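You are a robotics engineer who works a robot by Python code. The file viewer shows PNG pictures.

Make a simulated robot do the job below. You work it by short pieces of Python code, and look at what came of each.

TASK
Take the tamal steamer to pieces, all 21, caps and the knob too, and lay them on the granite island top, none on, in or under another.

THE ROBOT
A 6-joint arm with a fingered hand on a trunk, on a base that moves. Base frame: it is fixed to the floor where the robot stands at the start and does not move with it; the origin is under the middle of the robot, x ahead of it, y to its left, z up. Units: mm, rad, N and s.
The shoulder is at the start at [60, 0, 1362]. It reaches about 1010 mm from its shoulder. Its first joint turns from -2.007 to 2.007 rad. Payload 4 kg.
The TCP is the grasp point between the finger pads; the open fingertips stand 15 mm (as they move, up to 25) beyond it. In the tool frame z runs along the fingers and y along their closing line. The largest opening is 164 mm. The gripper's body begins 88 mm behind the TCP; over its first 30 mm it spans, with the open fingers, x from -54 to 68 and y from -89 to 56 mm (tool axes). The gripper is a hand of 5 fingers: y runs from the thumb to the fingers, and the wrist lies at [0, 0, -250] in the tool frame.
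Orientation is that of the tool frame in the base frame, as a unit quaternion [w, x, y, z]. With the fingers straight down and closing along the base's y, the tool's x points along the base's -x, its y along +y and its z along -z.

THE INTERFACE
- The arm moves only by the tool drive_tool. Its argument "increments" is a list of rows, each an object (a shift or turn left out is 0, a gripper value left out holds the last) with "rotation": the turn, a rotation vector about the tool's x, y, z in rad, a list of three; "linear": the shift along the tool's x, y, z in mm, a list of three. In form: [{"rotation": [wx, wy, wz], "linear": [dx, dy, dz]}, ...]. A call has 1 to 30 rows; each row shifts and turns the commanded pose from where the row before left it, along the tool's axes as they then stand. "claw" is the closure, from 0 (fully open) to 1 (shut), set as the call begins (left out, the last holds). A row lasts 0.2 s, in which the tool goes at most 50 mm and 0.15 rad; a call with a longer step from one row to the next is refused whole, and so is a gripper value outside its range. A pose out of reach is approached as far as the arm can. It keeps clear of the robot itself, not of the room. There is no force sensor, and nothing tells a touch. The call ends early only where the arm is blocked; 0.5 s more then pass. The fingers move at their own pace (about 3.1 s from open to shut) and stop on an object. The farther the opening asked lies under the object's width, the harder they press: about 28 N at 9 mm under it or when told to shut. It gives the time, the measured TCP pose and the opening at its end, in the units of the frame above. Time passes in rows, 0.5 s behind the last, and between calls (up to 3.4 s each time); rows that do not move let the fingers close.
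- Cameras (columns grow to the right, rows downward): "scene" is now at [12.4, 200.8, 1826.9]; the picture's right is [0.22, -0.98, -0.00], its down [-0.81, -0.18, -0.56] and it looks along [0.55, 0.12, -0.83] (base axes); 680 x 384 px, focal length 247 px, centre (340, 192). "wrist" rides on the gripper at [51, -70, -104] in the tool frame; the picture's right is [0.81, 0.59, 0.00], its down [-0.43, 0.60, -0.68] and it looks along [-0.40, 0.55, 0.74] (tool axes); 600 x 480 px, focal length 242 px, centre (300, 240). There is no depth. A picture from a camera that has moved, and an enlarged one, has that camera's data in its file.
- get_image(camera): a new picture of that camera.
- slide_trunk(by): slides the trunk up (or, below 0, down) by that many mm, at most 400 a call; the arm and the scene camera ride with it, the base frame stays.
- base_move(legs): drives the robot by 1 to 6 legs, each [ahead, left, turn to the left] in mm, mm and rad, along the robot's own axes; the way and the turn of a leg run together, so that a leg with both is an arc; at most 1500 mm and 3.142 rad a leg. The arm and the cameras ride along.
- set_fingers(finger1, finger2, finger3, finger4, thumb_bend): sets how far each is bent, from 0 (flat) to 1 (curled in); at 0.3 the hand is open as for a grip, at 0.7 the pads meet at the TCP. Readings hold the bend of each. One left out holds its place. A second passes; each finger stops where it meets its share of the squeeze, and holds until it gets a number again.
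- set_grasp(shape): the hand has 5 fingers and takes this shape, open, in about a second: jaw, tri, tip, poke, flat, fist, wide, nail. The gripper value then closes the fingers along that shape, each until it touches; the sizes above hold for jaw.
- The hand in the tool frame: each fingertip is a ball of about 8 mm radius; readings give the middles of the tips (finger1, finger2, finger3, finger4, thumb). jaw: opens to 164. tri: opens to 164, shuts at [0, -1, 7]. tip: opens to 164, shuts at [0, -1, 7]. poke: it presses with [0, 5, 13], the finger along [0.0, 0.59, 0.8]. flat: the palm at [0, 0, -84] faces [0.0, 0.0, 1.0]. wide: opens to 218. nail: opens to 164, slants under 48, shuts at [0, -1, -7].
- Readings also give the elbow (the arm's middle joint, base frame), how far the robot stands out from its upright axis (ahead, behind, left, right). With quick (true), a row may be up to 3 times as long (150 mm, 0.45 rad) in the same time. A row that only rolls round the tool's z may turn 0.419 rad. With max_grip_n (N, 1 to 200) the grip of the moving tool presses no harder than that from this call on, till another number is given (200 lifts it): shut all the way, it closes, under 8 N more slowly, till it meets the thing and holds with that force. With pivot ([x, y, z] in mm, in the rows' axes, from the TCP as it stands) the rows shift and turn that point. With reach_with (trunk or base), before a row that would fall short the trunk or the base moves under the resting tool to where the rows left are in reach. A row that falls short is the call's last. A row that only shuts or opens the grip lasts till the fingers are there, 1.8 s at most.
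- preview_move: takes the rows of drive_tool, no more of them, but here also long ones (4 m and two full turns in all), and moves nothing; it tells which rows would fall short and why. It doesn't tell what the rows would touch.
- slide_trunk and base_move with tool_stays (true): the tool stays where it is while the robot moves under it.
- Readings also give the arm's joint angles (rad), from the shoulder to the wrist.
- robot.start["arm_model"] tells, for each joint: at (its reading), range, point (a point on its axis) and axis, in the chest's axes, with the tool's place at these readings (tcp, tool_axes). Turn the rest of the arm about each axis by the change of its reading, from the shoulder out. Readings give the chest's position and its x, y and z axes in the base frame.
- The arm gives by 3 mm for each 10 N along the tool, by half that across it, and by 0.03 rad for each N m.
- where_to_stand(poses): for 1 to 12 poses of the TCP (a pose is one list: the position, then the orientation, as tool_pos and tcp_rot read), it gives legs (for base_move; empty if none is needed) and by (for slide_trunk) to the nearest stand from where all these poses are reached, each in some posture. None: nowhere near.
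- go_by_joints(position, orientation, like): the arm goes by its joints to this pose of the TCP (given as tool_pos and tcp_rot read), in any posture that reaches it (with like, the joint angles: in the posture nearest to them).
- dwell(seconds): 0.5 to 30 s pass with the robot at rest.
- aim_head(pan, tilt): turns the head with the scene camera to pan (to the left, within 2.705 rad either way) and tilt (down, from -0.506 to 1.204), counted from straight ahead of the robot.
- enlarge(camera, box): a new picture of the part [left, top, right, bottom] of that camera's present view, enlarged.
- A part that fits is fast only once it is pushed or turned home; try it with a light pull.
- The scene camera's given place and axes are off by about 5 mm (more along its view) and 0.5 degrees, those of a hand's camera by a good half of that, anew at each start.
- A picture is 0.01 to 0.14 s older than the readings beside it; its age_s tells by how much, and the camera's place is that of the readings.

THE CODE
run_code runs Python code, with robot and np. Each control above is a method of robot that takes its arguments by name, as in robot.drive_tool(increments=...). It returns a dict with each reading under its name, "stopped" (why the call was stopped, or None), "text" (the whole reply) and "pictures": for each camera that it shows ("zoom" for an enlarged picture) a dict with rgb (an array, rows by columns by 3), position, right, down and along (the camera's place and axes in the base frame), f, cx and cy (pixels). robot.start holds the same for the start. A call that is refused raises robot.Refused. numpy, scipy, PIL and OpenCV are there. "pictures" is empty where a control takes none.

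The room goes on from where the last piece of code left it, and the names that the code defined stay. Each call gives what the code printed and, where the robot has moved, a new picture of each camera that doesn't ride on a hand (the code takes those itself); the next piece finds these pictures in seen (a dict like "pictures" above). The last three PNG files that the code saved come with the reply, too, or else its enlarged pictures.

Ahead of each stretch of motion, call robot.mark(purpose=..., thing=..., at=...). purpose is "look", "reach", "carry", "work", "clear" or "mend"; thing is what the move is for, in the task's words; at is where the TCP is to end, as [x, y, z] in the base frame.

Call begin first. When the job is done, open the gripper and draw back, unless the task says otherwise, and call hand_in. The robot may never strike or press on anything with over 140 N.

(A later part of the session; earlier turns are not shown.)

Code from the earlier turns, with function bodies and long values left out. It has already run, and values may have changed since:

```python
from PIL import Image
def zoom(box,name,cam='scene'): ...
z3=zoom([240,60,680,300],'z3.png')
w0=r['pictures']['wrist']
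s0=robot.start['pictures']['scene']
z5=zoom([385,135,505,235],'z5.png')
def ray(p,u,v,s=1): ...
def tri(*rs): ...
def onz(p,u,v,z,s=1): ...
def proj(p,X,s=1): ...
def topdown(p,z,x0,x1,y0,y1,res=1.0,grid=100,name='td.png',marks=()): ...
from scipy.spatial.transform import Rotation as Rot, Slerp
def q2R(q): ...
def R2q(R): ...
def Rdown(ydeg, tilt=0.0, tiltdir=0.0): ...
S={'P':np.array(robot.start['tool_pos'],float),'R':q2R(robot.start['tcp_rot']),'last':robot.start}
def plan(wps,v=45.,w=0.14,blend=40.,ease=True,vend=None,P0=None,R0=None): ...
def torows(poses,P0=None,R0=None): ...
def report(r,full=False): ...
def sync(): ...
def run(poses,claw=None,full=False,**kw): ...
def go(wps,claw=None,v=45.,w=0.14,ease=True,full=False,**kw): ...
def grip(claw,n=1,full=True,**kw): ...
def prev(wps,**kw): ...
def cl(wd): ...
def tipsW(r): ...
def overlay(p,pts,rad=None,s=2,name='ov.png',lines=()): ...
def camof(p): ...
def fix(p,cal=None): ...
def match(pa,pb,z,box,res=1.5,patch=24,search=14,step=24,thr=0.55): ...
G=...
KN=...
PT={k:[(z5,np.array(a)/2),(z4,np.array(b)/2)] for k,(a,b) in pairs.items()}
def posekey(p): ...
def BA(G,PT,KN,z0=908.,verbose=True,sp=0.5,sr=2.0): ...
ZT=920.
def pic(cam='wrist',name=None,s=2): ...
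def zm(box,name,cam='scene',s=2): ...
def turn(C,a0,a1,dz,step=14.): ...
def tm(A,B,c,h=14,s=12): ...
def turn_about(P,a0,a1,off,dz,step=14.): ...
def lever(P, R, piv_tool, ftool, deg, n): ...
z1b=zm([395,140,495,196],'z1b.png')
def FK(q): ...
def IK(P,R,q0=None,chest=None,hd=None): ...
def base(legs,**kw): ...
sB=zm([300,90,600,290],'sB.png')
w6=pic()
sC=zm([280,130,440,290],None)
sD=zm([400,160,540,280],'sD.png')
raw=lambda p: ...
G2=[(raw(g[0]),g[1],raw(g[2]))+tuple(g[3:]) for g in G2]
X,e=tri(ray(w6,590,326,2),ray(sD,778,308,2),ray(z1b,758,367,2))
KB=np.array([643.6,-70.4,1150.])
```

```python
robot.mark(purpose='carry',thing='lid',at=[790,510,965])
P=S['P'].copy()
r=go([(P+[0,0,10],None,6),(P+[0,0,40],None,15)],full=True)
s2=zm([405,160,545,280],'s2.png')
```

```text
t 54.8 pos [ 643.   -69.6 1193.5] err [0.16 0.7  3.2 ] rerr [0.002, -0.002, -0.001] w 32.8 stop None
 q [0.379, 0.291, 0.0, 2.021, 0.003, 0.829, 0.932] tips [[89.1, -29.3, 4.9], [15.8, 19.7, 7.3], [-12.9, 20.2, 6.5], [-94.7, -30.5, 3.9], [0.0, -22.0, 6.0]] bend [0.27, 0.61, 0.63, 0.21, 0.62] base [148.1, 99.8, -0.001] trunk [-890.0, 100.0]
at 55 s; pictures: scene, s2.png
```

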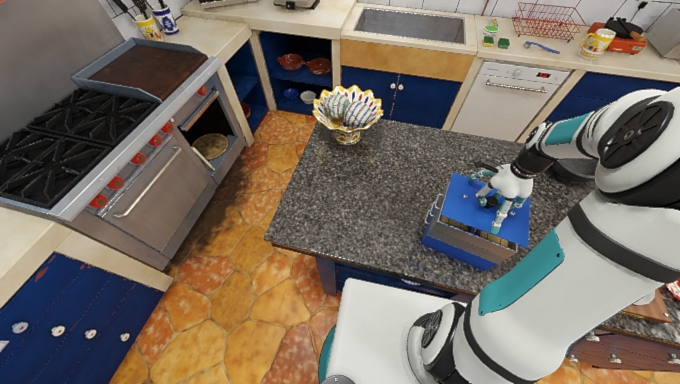

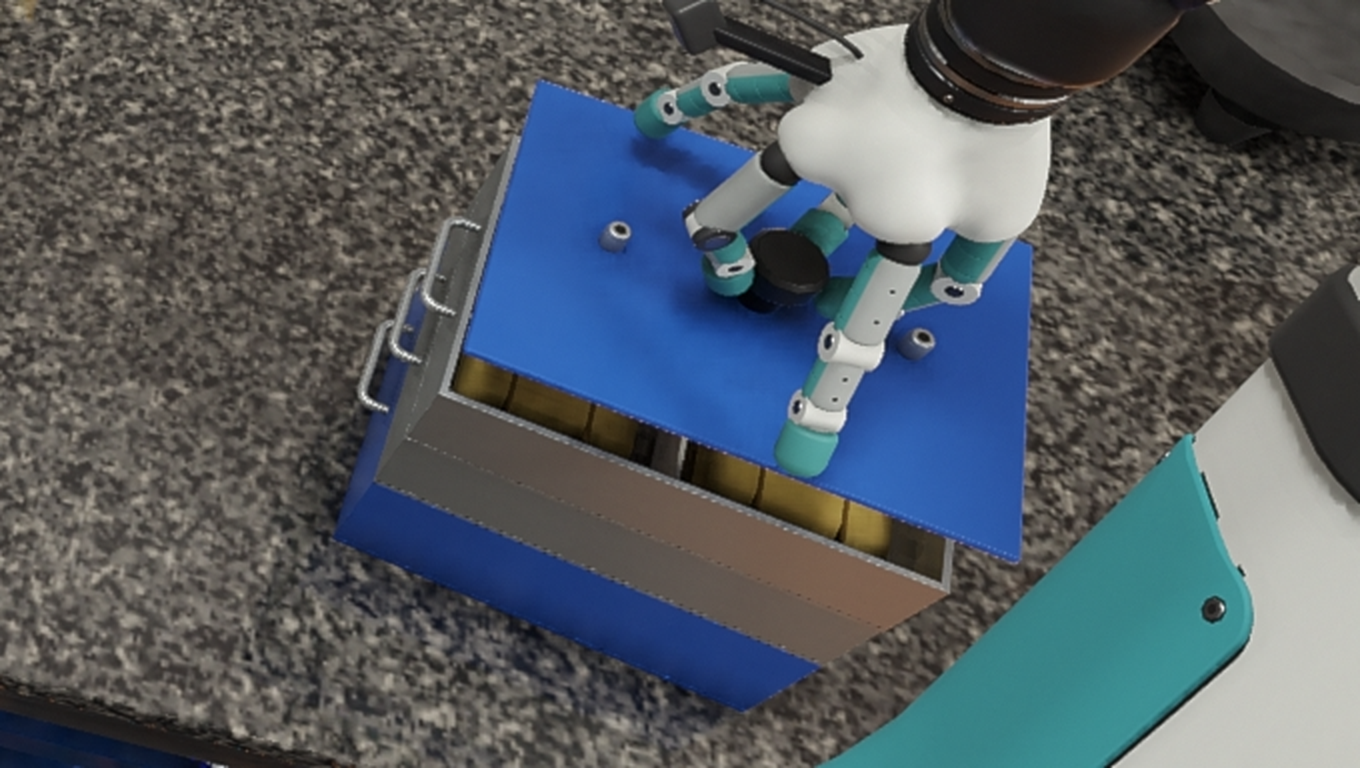

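```python
r=go([([690,60,1195],Rdown(-72),35),([770,280,1170],Rdown(-66),40),([815,505,1030],Rdown(-64),40),([815,505,985],Rdown(-64),20)],full=True)
s2=zm([415,165,535,275],'s2.png')
s3=zm([270,130,400,220],'s3.png')
w7=pic()
```

```text
t 60.2 pos [815.  505.  990.7] err [0.  0.  5.7] rerr [0.001, 0.004, -0.002] w 32.8 stop None
 q [-0.588, 1.333, 0.0, 0.749, 0.003, 1.056, 1.705] tips [[89.1, -29.3, 4.9], [14.2, 19.7, 7.1], [-13.3, 19.0, 5.5], [-94.7, -30.5, 3.9], [0.0, -22.0, 6.0]] bend [0.27, 0.62, 0.63, 0.21, 0.62] base [148.1, 99.8, -0.001] trunk [-890.0, 100.0]
at 60 s; pictures: scene, s2.png, s3.png, wrist.png
```

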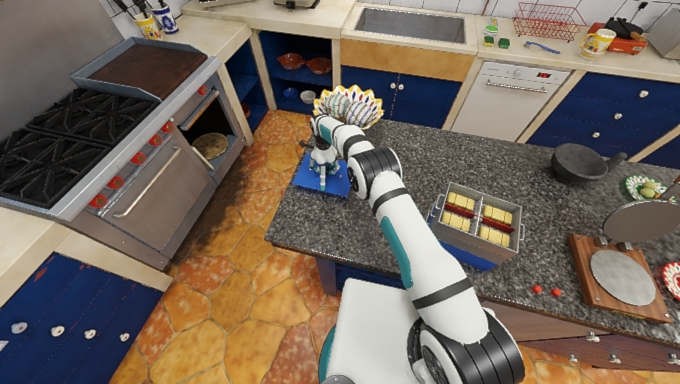

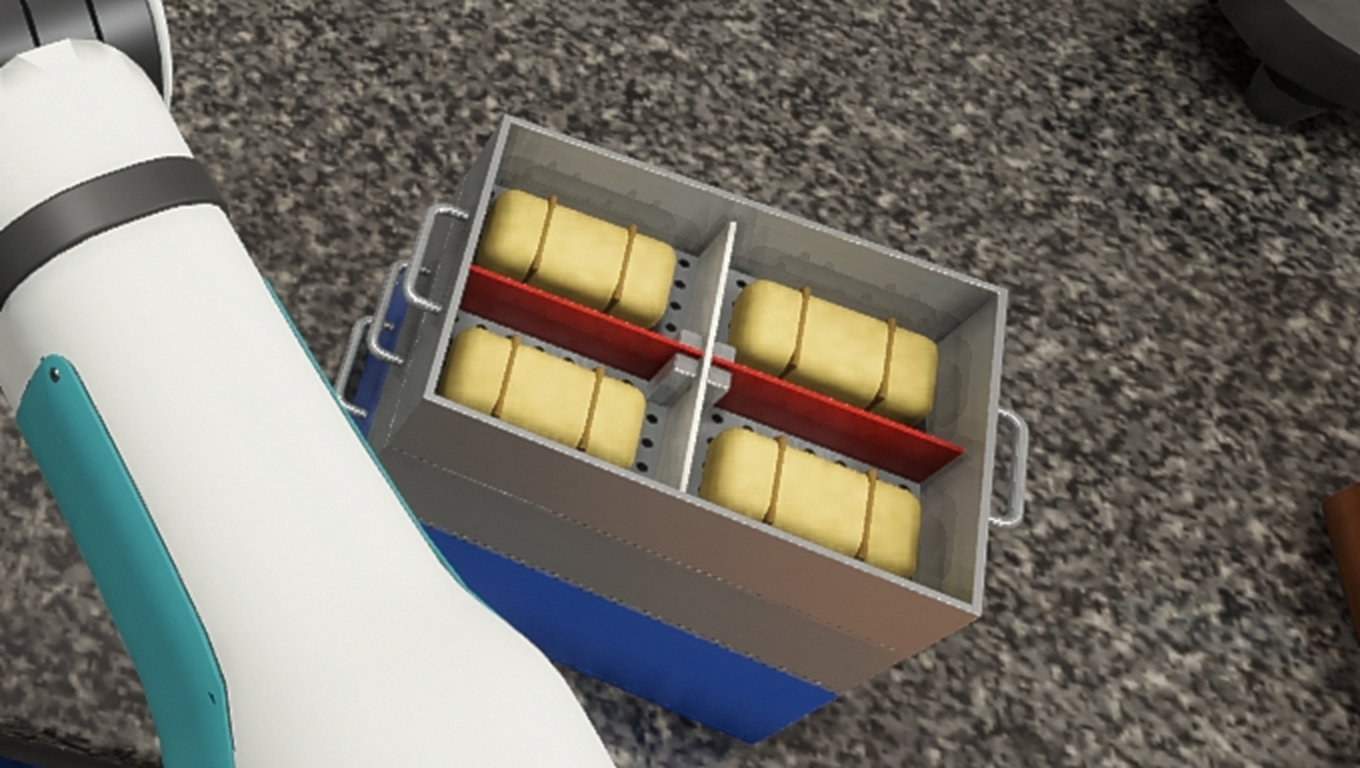

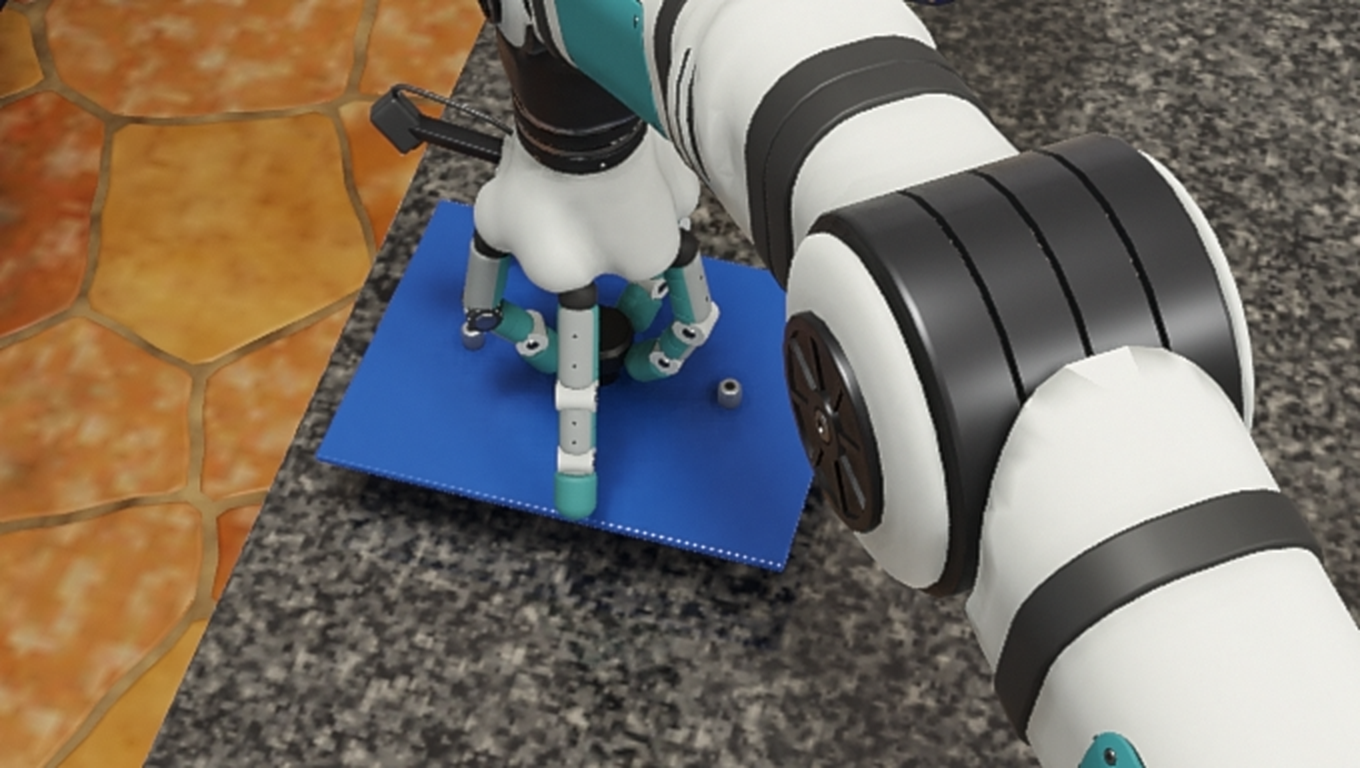

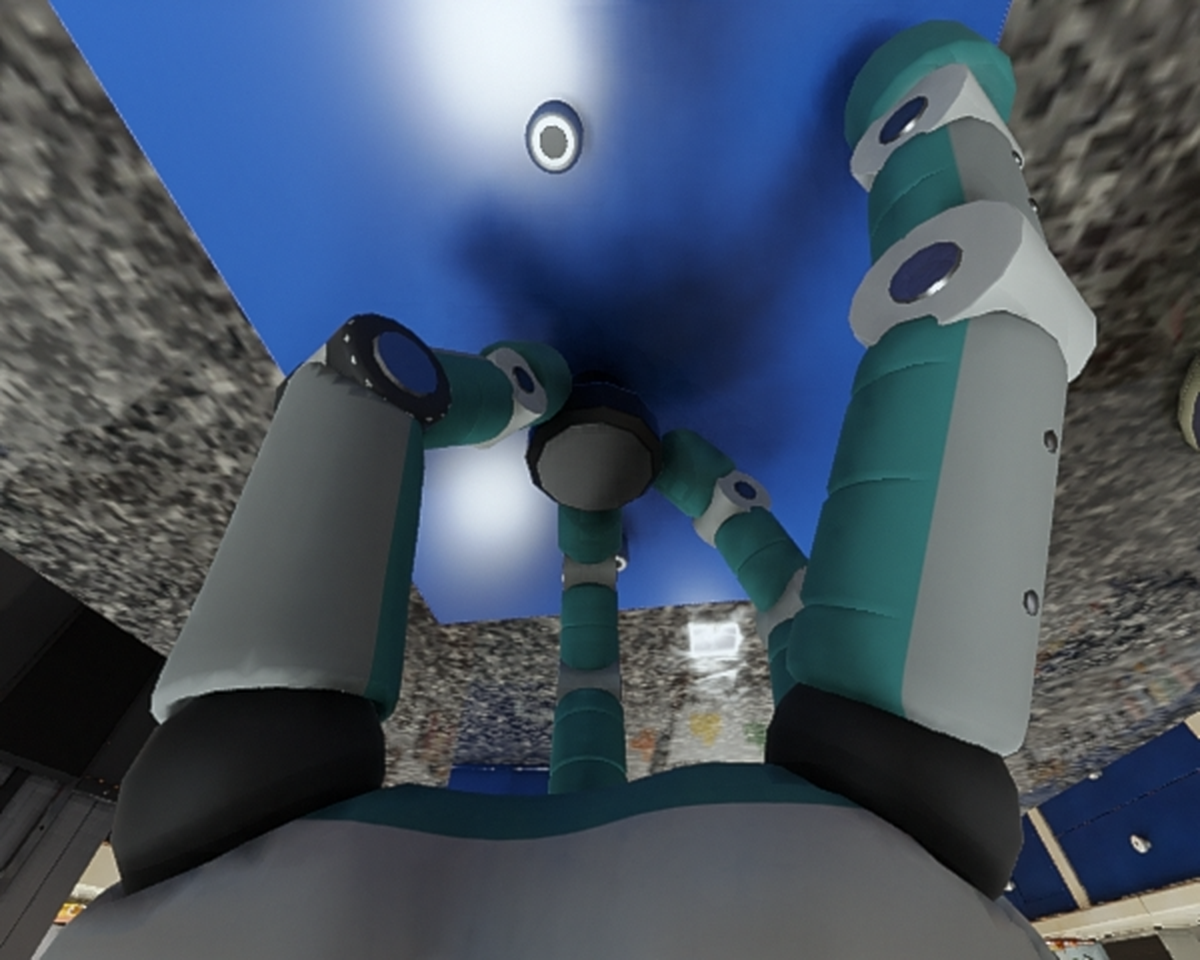

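```python
def toolpose():
    p=robot.get_image(camera='wrist')['pictures']['wrist']
    M=np.stack([p['right'],p['down'],p['along']],1); R=M@MC.T; U,_,Vt=np.linalg.svd(R); R=U@Vt
    return p['position']-R@TC,R
_R0=q2R(robot.start['tcp_rot']); MC=_R0.T@np.stack([w0['right'],w0['down'],w0['along']],1); TC=_R0.T@(w0['position']-np.array(robot.start['tool_pos']))
print(toolpose()[0],S['P'],S['last']['chest position'],S['last']['chest axes'])
for uv in [(318,457),(783,570),(440,201)]: print(onz(s3,*uv,959.5,2))
s4=zm([285,170,355,210],'s3.png')
```

```text
[816.3  504.5  990.05] [815. 505. 985.] [154.2, 104.6, 1361.9] [[1.0, 0.0, -0.0023], [0.0, 1.0, -0.0026], [0.0023, 0.0026, 1.0]]
[732.97 628.5  959.5 ]
[715.88 385.48 959.5 ]
[913.22 617.05 959.5 ]
at 60 s; pictures: s3.png
```

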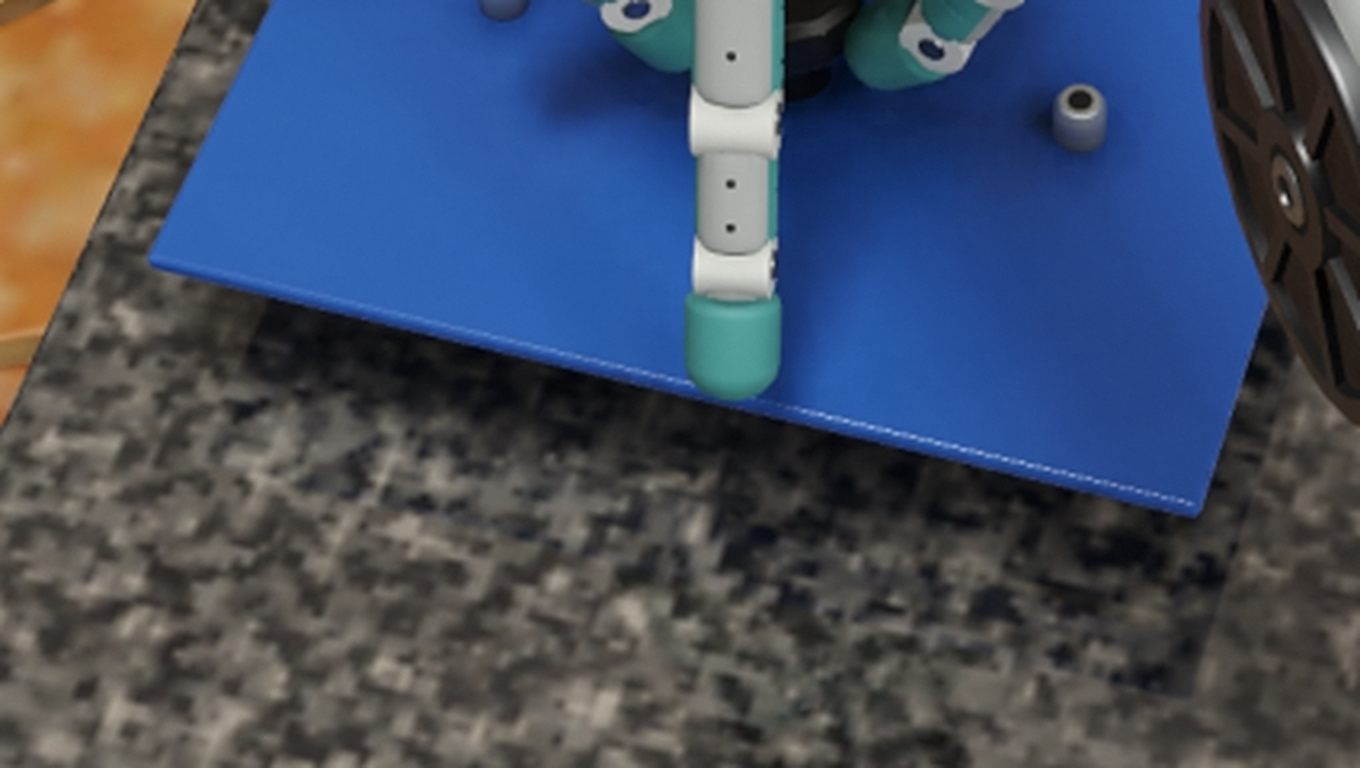

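```python
def soft(k=0.8,kr=0.3):
    r=S['last'];P=np.array(r['tool_pos']);R=q2R(r['tcp_rot'])
    S['P']=S['P']+k*(P-S['P']); S['R']=Rot.from_rotvec(kr*Rot.from_matrix(R@S['R'].T).as_rotvec()).as_matrix()@S['R']
soft(0.9)
r=go([([815,505,961],Rdown(-64),10)],full=True)
s4=zm([285,170,355,210],'s3.png')
for uv in [(150,262),(1198,515)]: print(onz(s4,*uv,959.5,2))
```

```text
t 61.7 pos [815.5 506.7 964.1] err [0.5 1.7 3.1] rerr [0.003, -0.003, -0.004] w 33.2 stop None
 q [-0.588, 1.407, 0.0, 0.679, 0.002, 1.052, 1.707] tips [[89.1, -29.3, 4.9], [14.2, 19.7, 7.1], [-13.3, 19.0, 5.5], [-94.7, -30.5, 3.9], [0.0, -22.0, 6.0]] bend [0.27, 0.62, 0.63, 0.21, 0.62] base [148.1, 99.8, -0.001] trunk [-890.0, 100.0]
[732.16 629.02 959.5 ]
[715.38 385.45 959.5 ]
at 62 s; pictures: scene, s3.png
```

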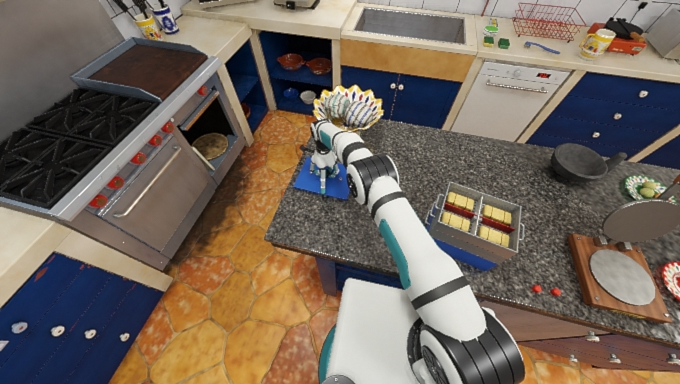

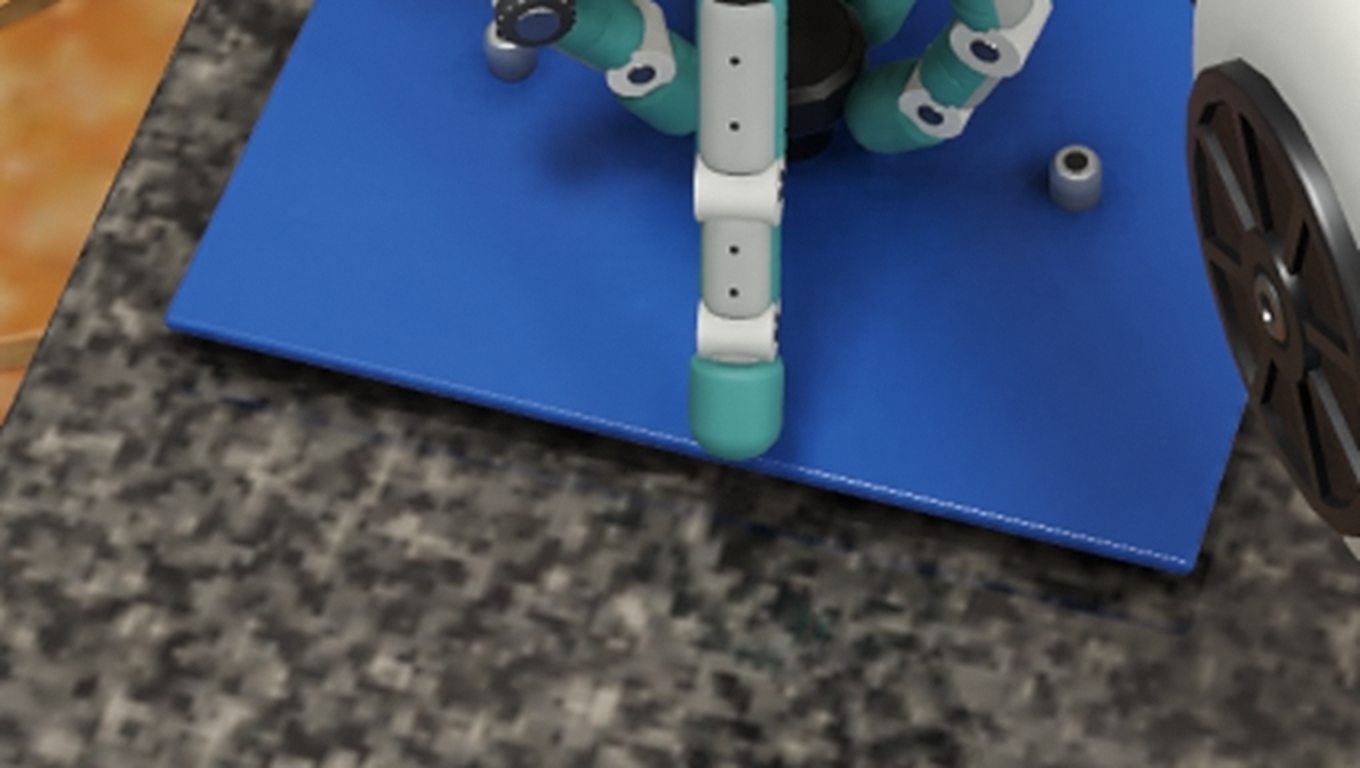

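```python
Z3=fix(z3)
print(tri(ray(fix(s0),602,168,2),ray(sB,153,82,2)),tri(ray(fix(s0),733,180,2),ray(sB,427,83,2)),onz(sB,292,166,1060,2),onz(sB,292,166,1100,2))
robot.mark(purpose='work',thing='black knob',at=[815,505,965])
r=run(turn_about(S['P'].copy(),-64,26,(0.0,1.0),1.5,15),full=True)
s4=zm([285,150,375,205],'s3.png')
k2=zm([200,130,400,290],'k2.png','wrist')
```

```text
(array([ 895.29,  552.18, 1226.99]), [4.8, 4.8]) (array([1117.87,  294.8 , 1093.79]), [1.5, 1.5]) [ 983.16  430.08 1060.  ] [ 940.47  423.18 1100.  ]
t 63.4 pos [815.1 505.  964.2] err [0.56 1.34 1.7 ] rerr [0.005, -0.003, -0.005] w 32.9 stop None
 q [-0.586, 1.393, 0.0, 0.703, 0.003, 1.037, 0.136] tips [[89.1, -29.3, 4.9], [13.6, 20.1, 6.7], [-14.4, 19.1, 5.9], [-95.3, -29.5, 3.3], [0.0, -22.0, 6.0]] bend [0.27, 0.62, 0.63, 0.21, 0.62] base [148.2, 99.8, -0.001] trunk [-890.0, 100.0]
at 63 s; pictures: scene, s3.png, k2.png
```

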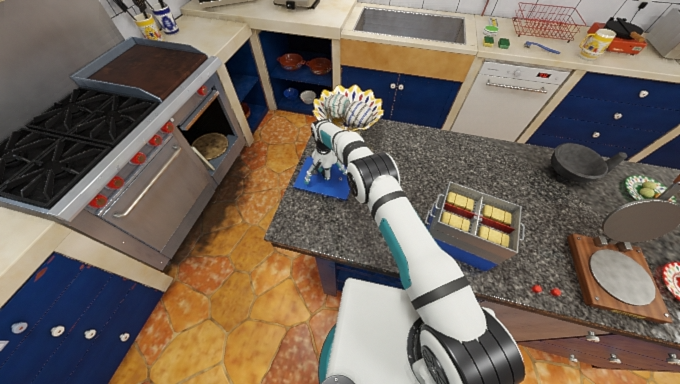

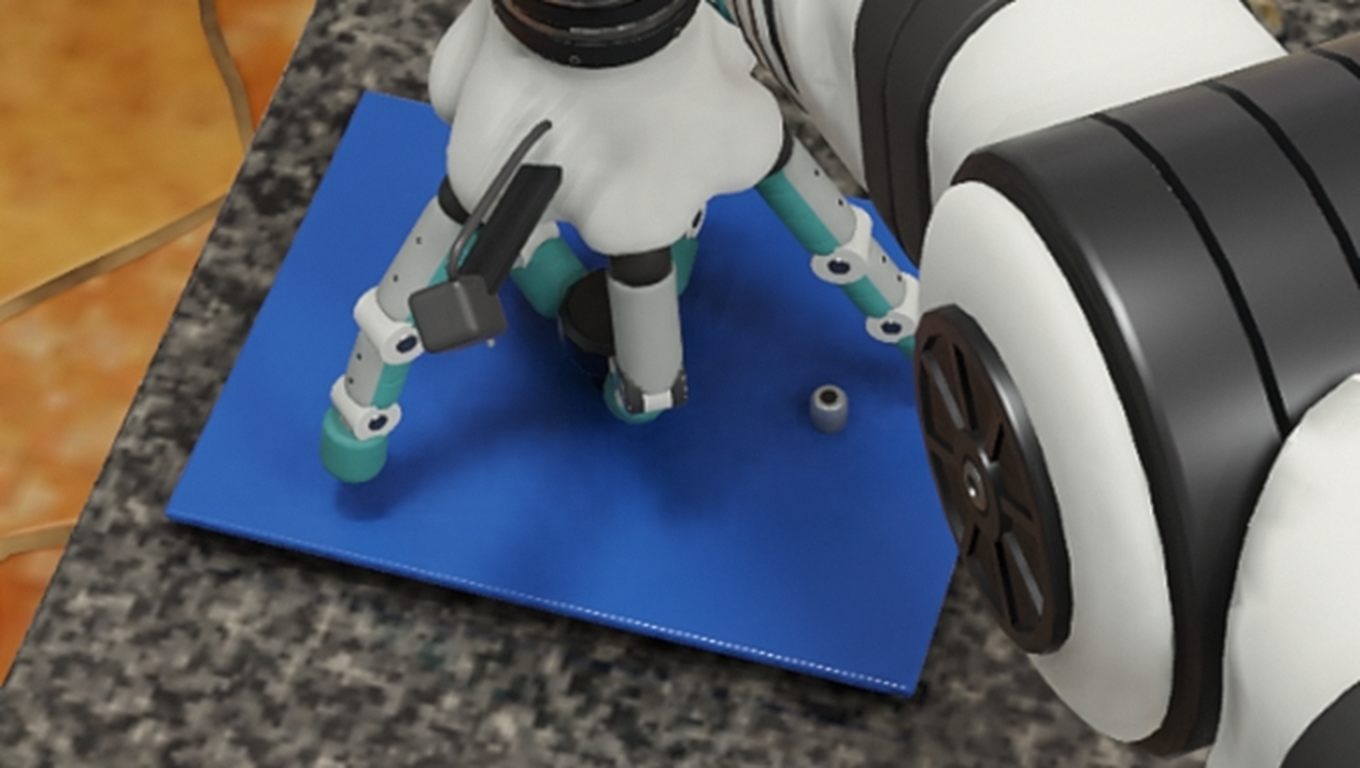

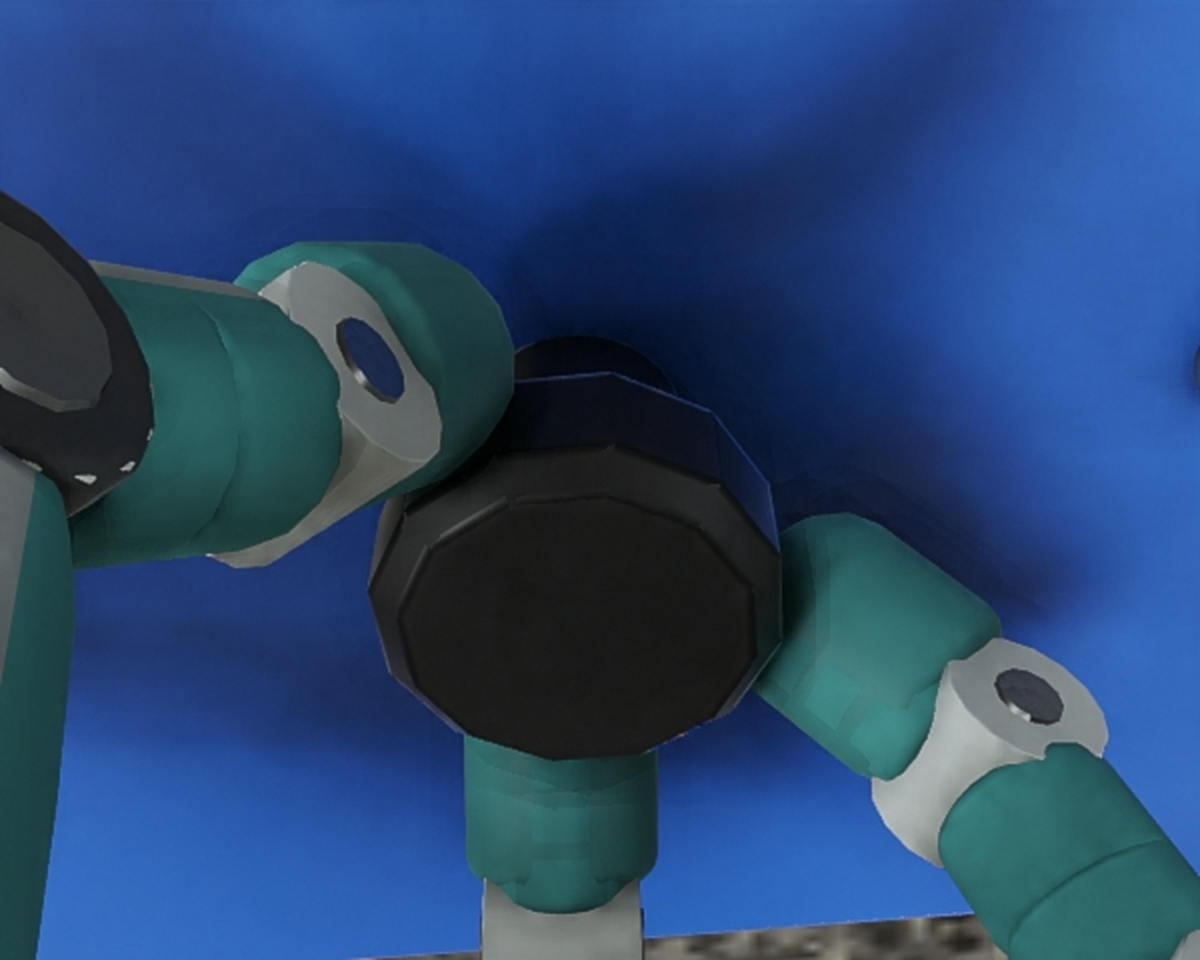

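```python
r=run(turn_about(S['P'].copy(),26,198,(0.0,1.0),2.0,20),full=True)
s5=zm([285,150,375,205],'s3a.png')
P=S['P'].copy()
r=run([(P+[0,0,d],S['R']) for d in (3,7)],full=True)
s4=zm([285,150,375,205],'s3.png')
k2=zm([200,130,400,290],'k2.png','wrist')
```

```text
t 65.7 pos [818.  505.8 964.9] err [1.61 1.39 0.4 ] rerr [0.004, 0.002, 0.002] w 32.9 stop None
 q [-0.585, 1.407, 0.0, 0.675, 0.007, 1.059, -2.876] tips [[89.1, -29.3, 4.9], [13.6, 20.1, 6.7], [-14.4, 19.1, 5.9], [-95.3, -29.5, 3.3], [0.0, -22.0, 6.0]] bend [0.27, 0.62, 0.63, 0.21, 0.62] base [148.1, 99.8, -0.001] trunk [-890.0, 100.0]
t 66.4 pos [817.5 505.5 969.9] err [ 1.11  1.09 -1.6 ] rerr [0.004, -0.001, -0.0] w 32.8 stop None
 q [-0.586, 1.384, 0.0, 0.703, 0.002, 1.047, -2.871] tips [[89.1, -29.3, 4.9], [14.8, 20.3, 6.9], [-13.6, 19.4, 5.6], [-95.3, -29.5, 3.3], [-0.4, -23.0, 5.9]] bend [0.27, 0.62, 0.63, 0.21, 0.62] base [148.1, 99.7, -0.001] trunk [-890.0, 100.0]
at 66 s; pictures: scene, s3a.png, s3.png, k2.png
```

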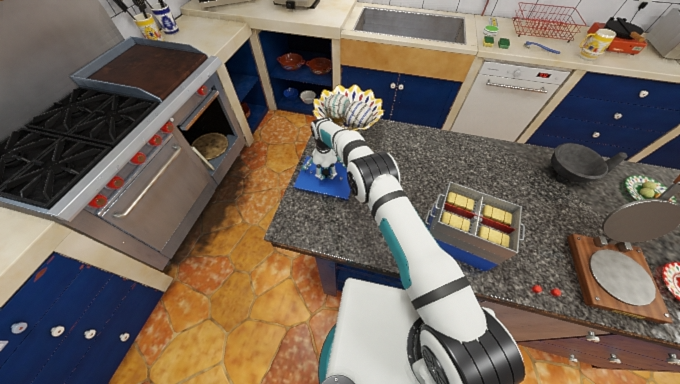

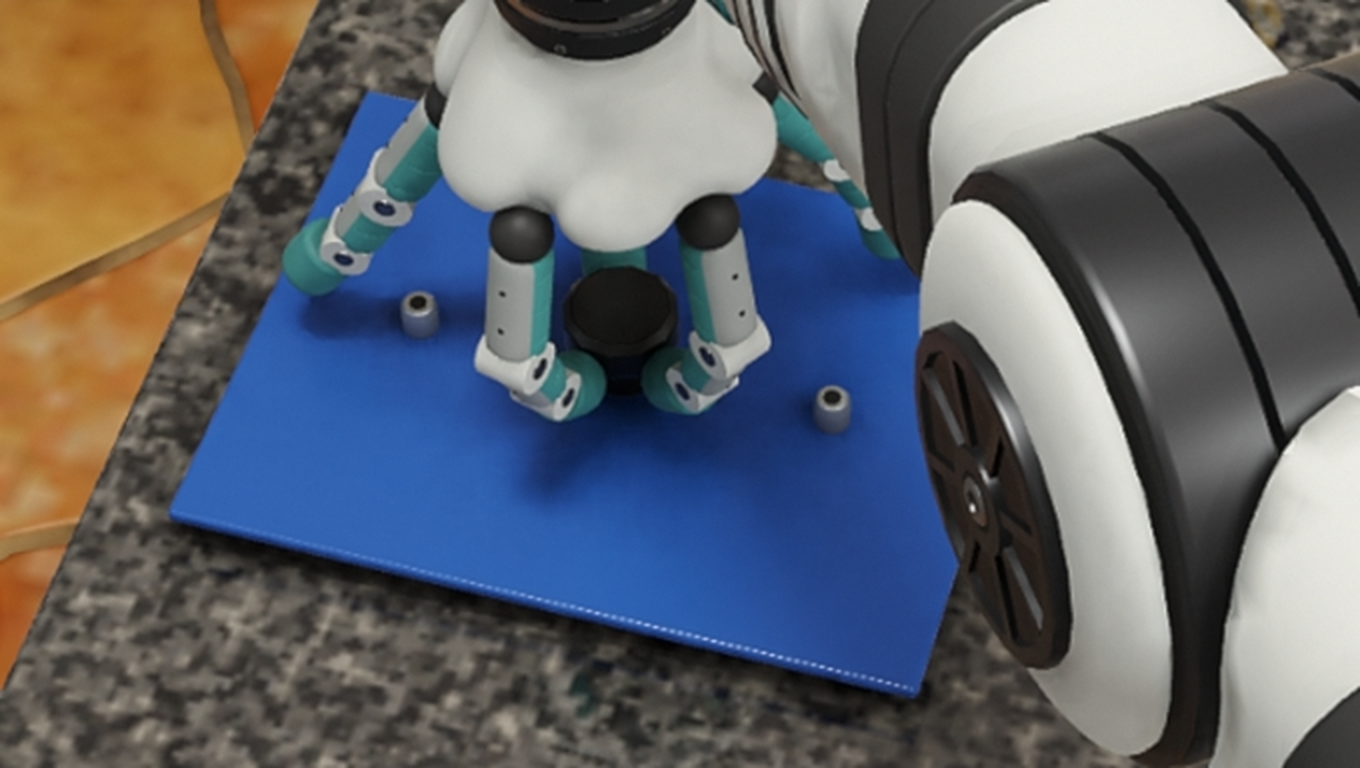

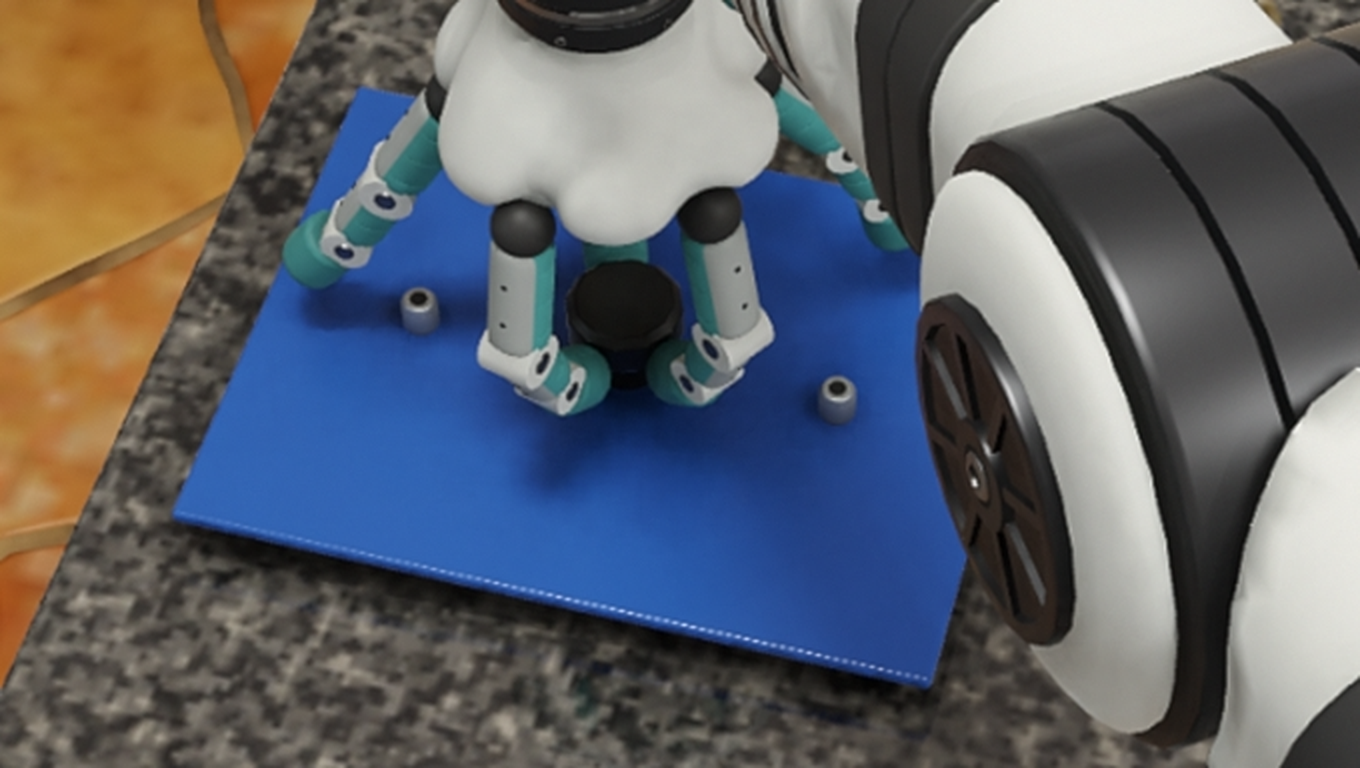

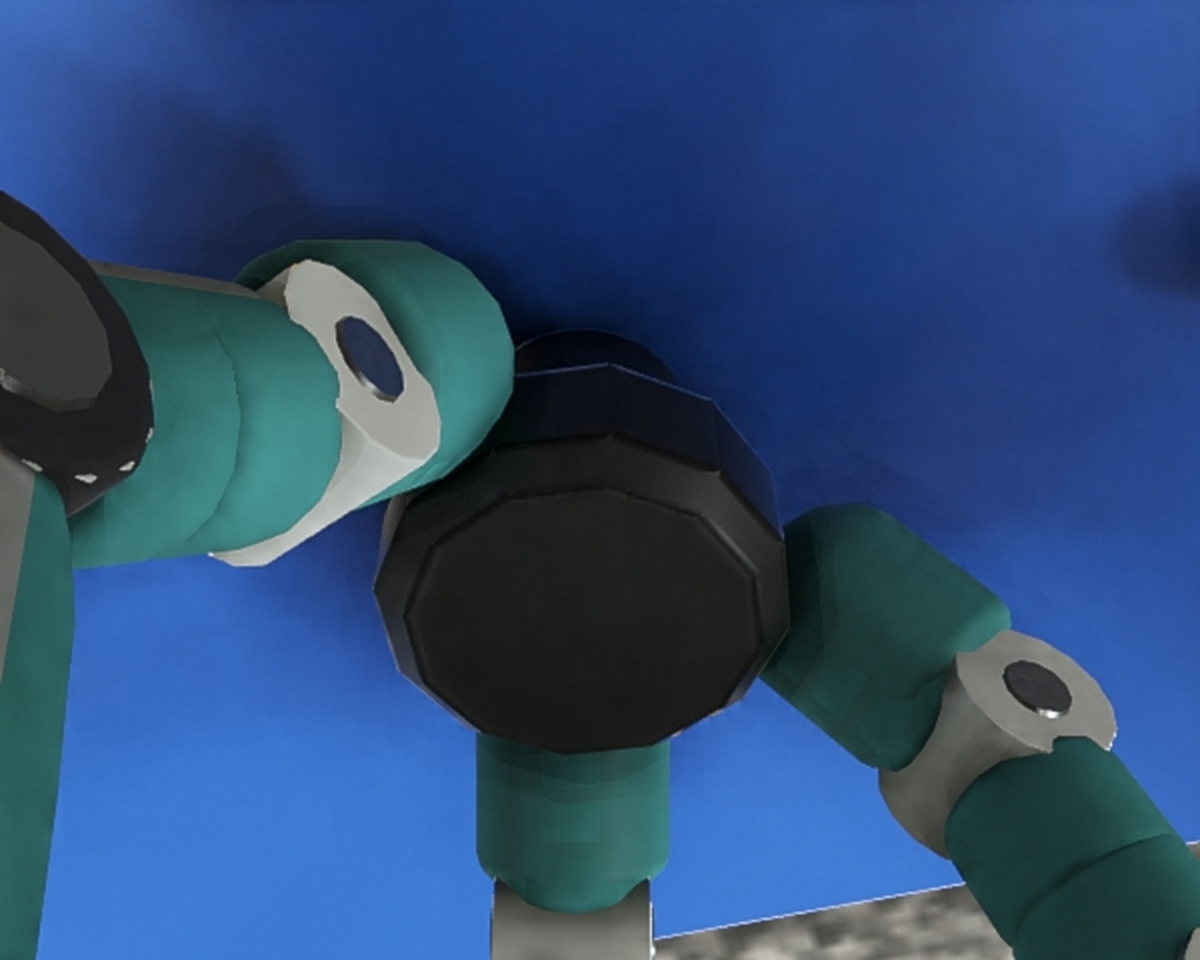

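```python
s6=zm([305,164,347,184],'s6.png')
w8=pic()
Image.fromarray(z1b['rgb'][130:300,200:540]).resize((1360,680),Image.LANCZOS).save('s7.png')
```

```text
at 66 s; pictures: s6.png, wrist.png, s7.png
```

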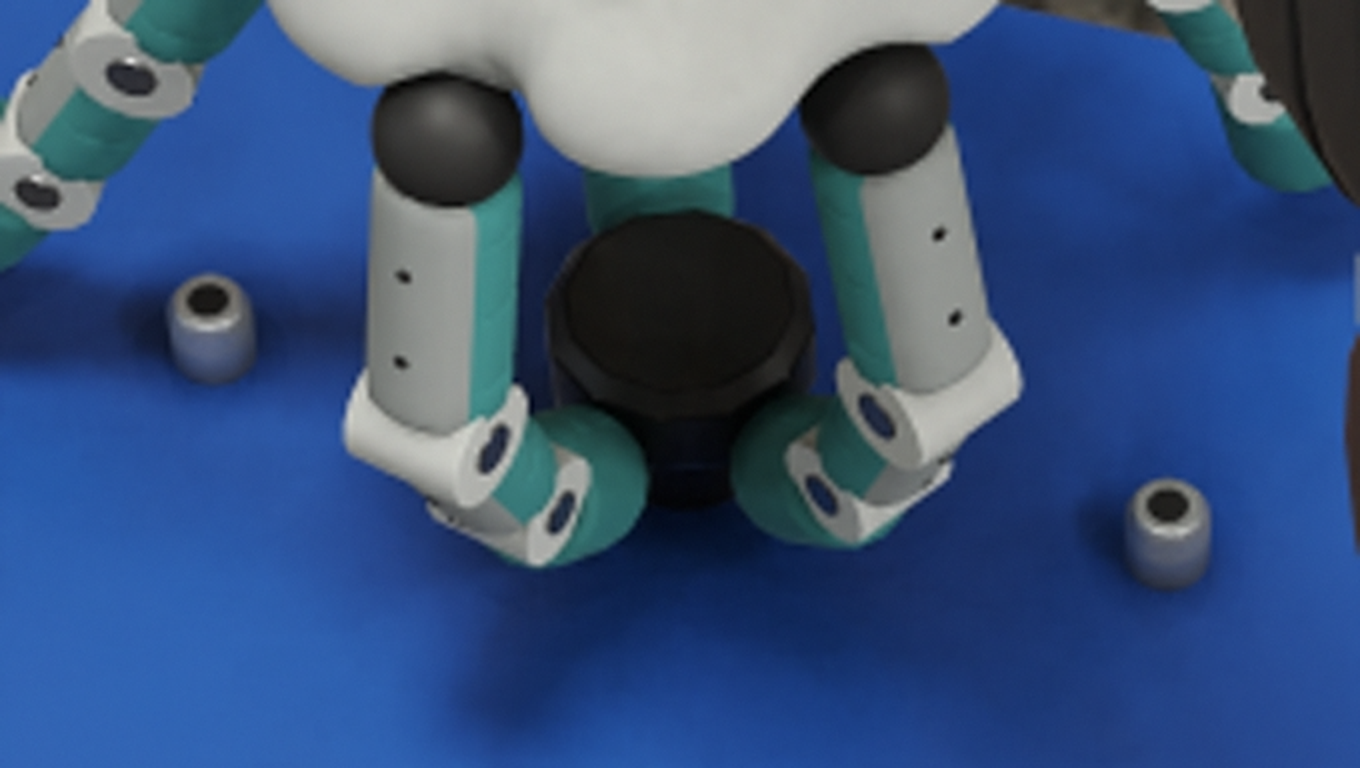

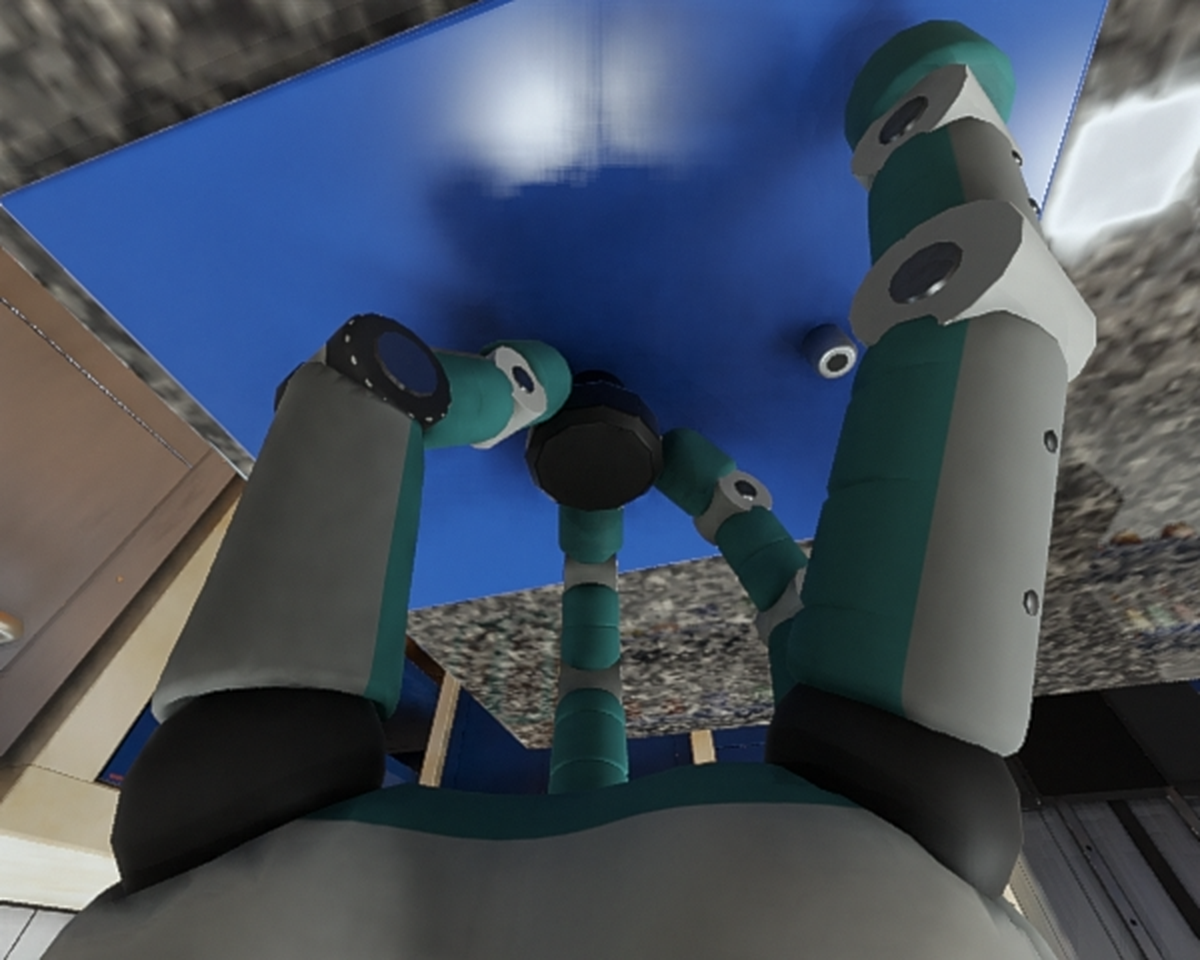

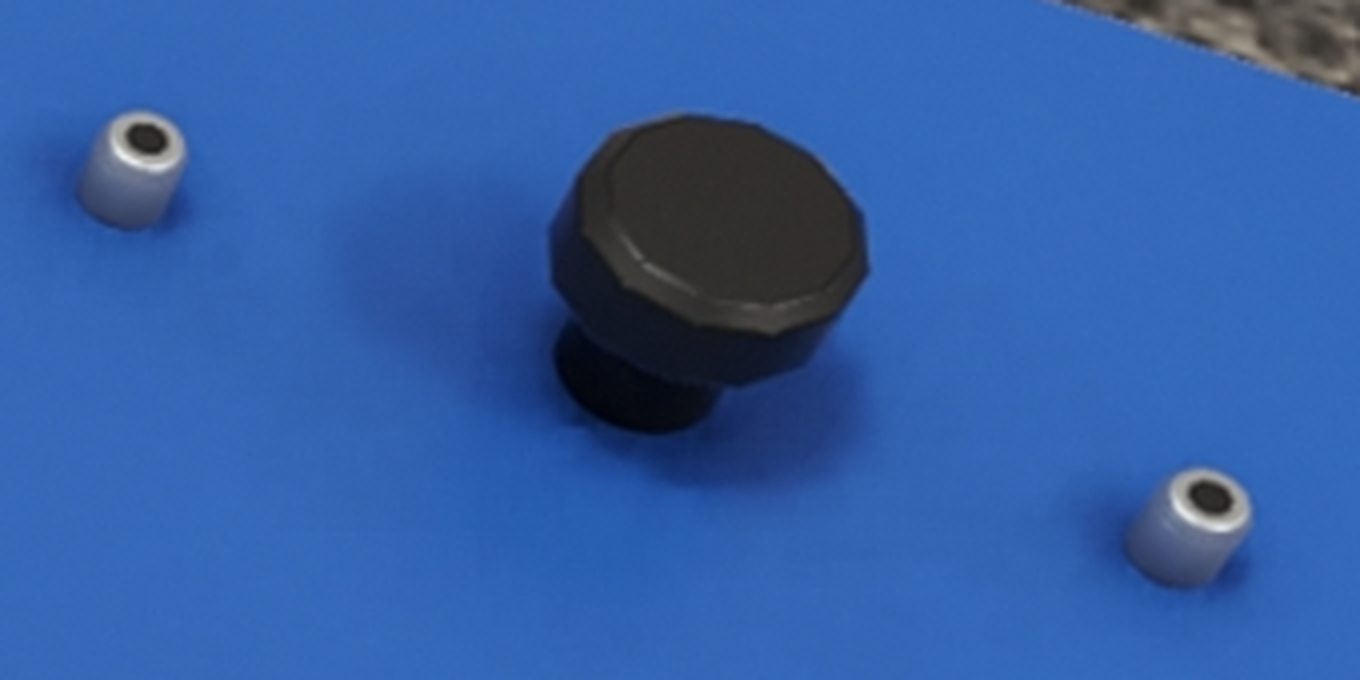

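```python
def knobh(p,a,b,k,z):
    A=onz(p,*a,z);B=onz(p,*b,z);M=(A+B)/2;o,d=ray(p,*k)
    X,e=tri((o,d),(M,np.array([0,0,1.]))); return X[2]-z,e,np.linalg.norm(A-B)
f=lambda u,v:(200+u/4,130+v/4)
print('before',knobh(z1b,f(147,138),f(1210,497),f(729,209),1133))
print('after',knobh(s6,(208/2,299/2),(1167/2,505/2),(680/2,301/2),951))
```

```text
before (np.float64(21.556053311235928), [0.0, 0.0], np.float64(139.324843286886))
after (np.float64(22.338340158571896), [0.3, 0.3], np.float64(139.8344578740935))
at 66 s; pictures: none, as the robot has not moved
```

```python
P=S['P'].copy(); P0=P+[0,0,-7]
r=run([(P+[0,0,-4],S['R']),(P0,S['R'])])
r=grip(cl(54),full=False)
r=run(turn(P0,198,-130,0,22),full=False)
r=grip(1.0,n=1,max_grip_n=25)
ka=zm([200,130,400,290],'ka.png','wrist')
r=run(turn_about(P0,-130,30,(0.0,1.0),0.6,20),full=True)
s6=zm([305,164,347,184],'s6.png')
s5=zm([285,150,375,205],'s3a.png')
```

```text
t 67.3 pos [817.7 505.1 966. ] err [1.31 0.69 1.5 ] rerr [0.002, -0.001, -0.003] w 32.9 stop None
t 68.7 pos [817.5 505.2 964.7] err [1.11 0.79 0.2 ] rerr [0.003, -0.002, -0.003] w 56.2 stop None
t 72.2 pos [817.8 505.6 962.5] err [ 1.41  1.19 -2.  ] rerr [0.002, 0.006, -0.011] w 56.3 stop None
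t 74.1 pos [817.3 506.1 962.6] err [ 0.91  1.69 -1.9 ] rerr [0.003, 0.001, -0.002] w 36.2 stop None
 q [-0.586, 1.41, 0.0, 0.674, 0.005, 1.056, 2.855] tips [[104.3, -33.7, -3.1], [15.1, 20.6, 6.1], [-14.3, 20.6, 5.1], [-104.3, -32.7, -3.2], [0.0, -22.3, 5.6]] bend [0.13, 0.62, 0.62, 0.14, 0.62] base [148.1, 99.8, -0.001] trunk [-890.0, 100.0]
t 76.1 pos [817.  503.5 963.7] err [ 2.12  0.36 -1.4 ] rerr [-0.002, 0.001, -0.0] w 36.3 stop None
 q [-0.586, 1.395, 0.0, 0.703, 0.0, 1.042, 0.063] tips [[100.6, -31.7, 0.2], [15.1, 20.6, 6.1], [-15.0, 20.6, 6.6], [-96.9, -31.6, 2.6], [0.0, -22.3, 5.6]] bend [0.17, 0.62, 0.62, 0.2, 0.62] base [148.2, 99.8, -0.001] trunk [-890.0, 100.0]
at 76 s; pictures: scene, ka.png, s6.png, s3a.png
```

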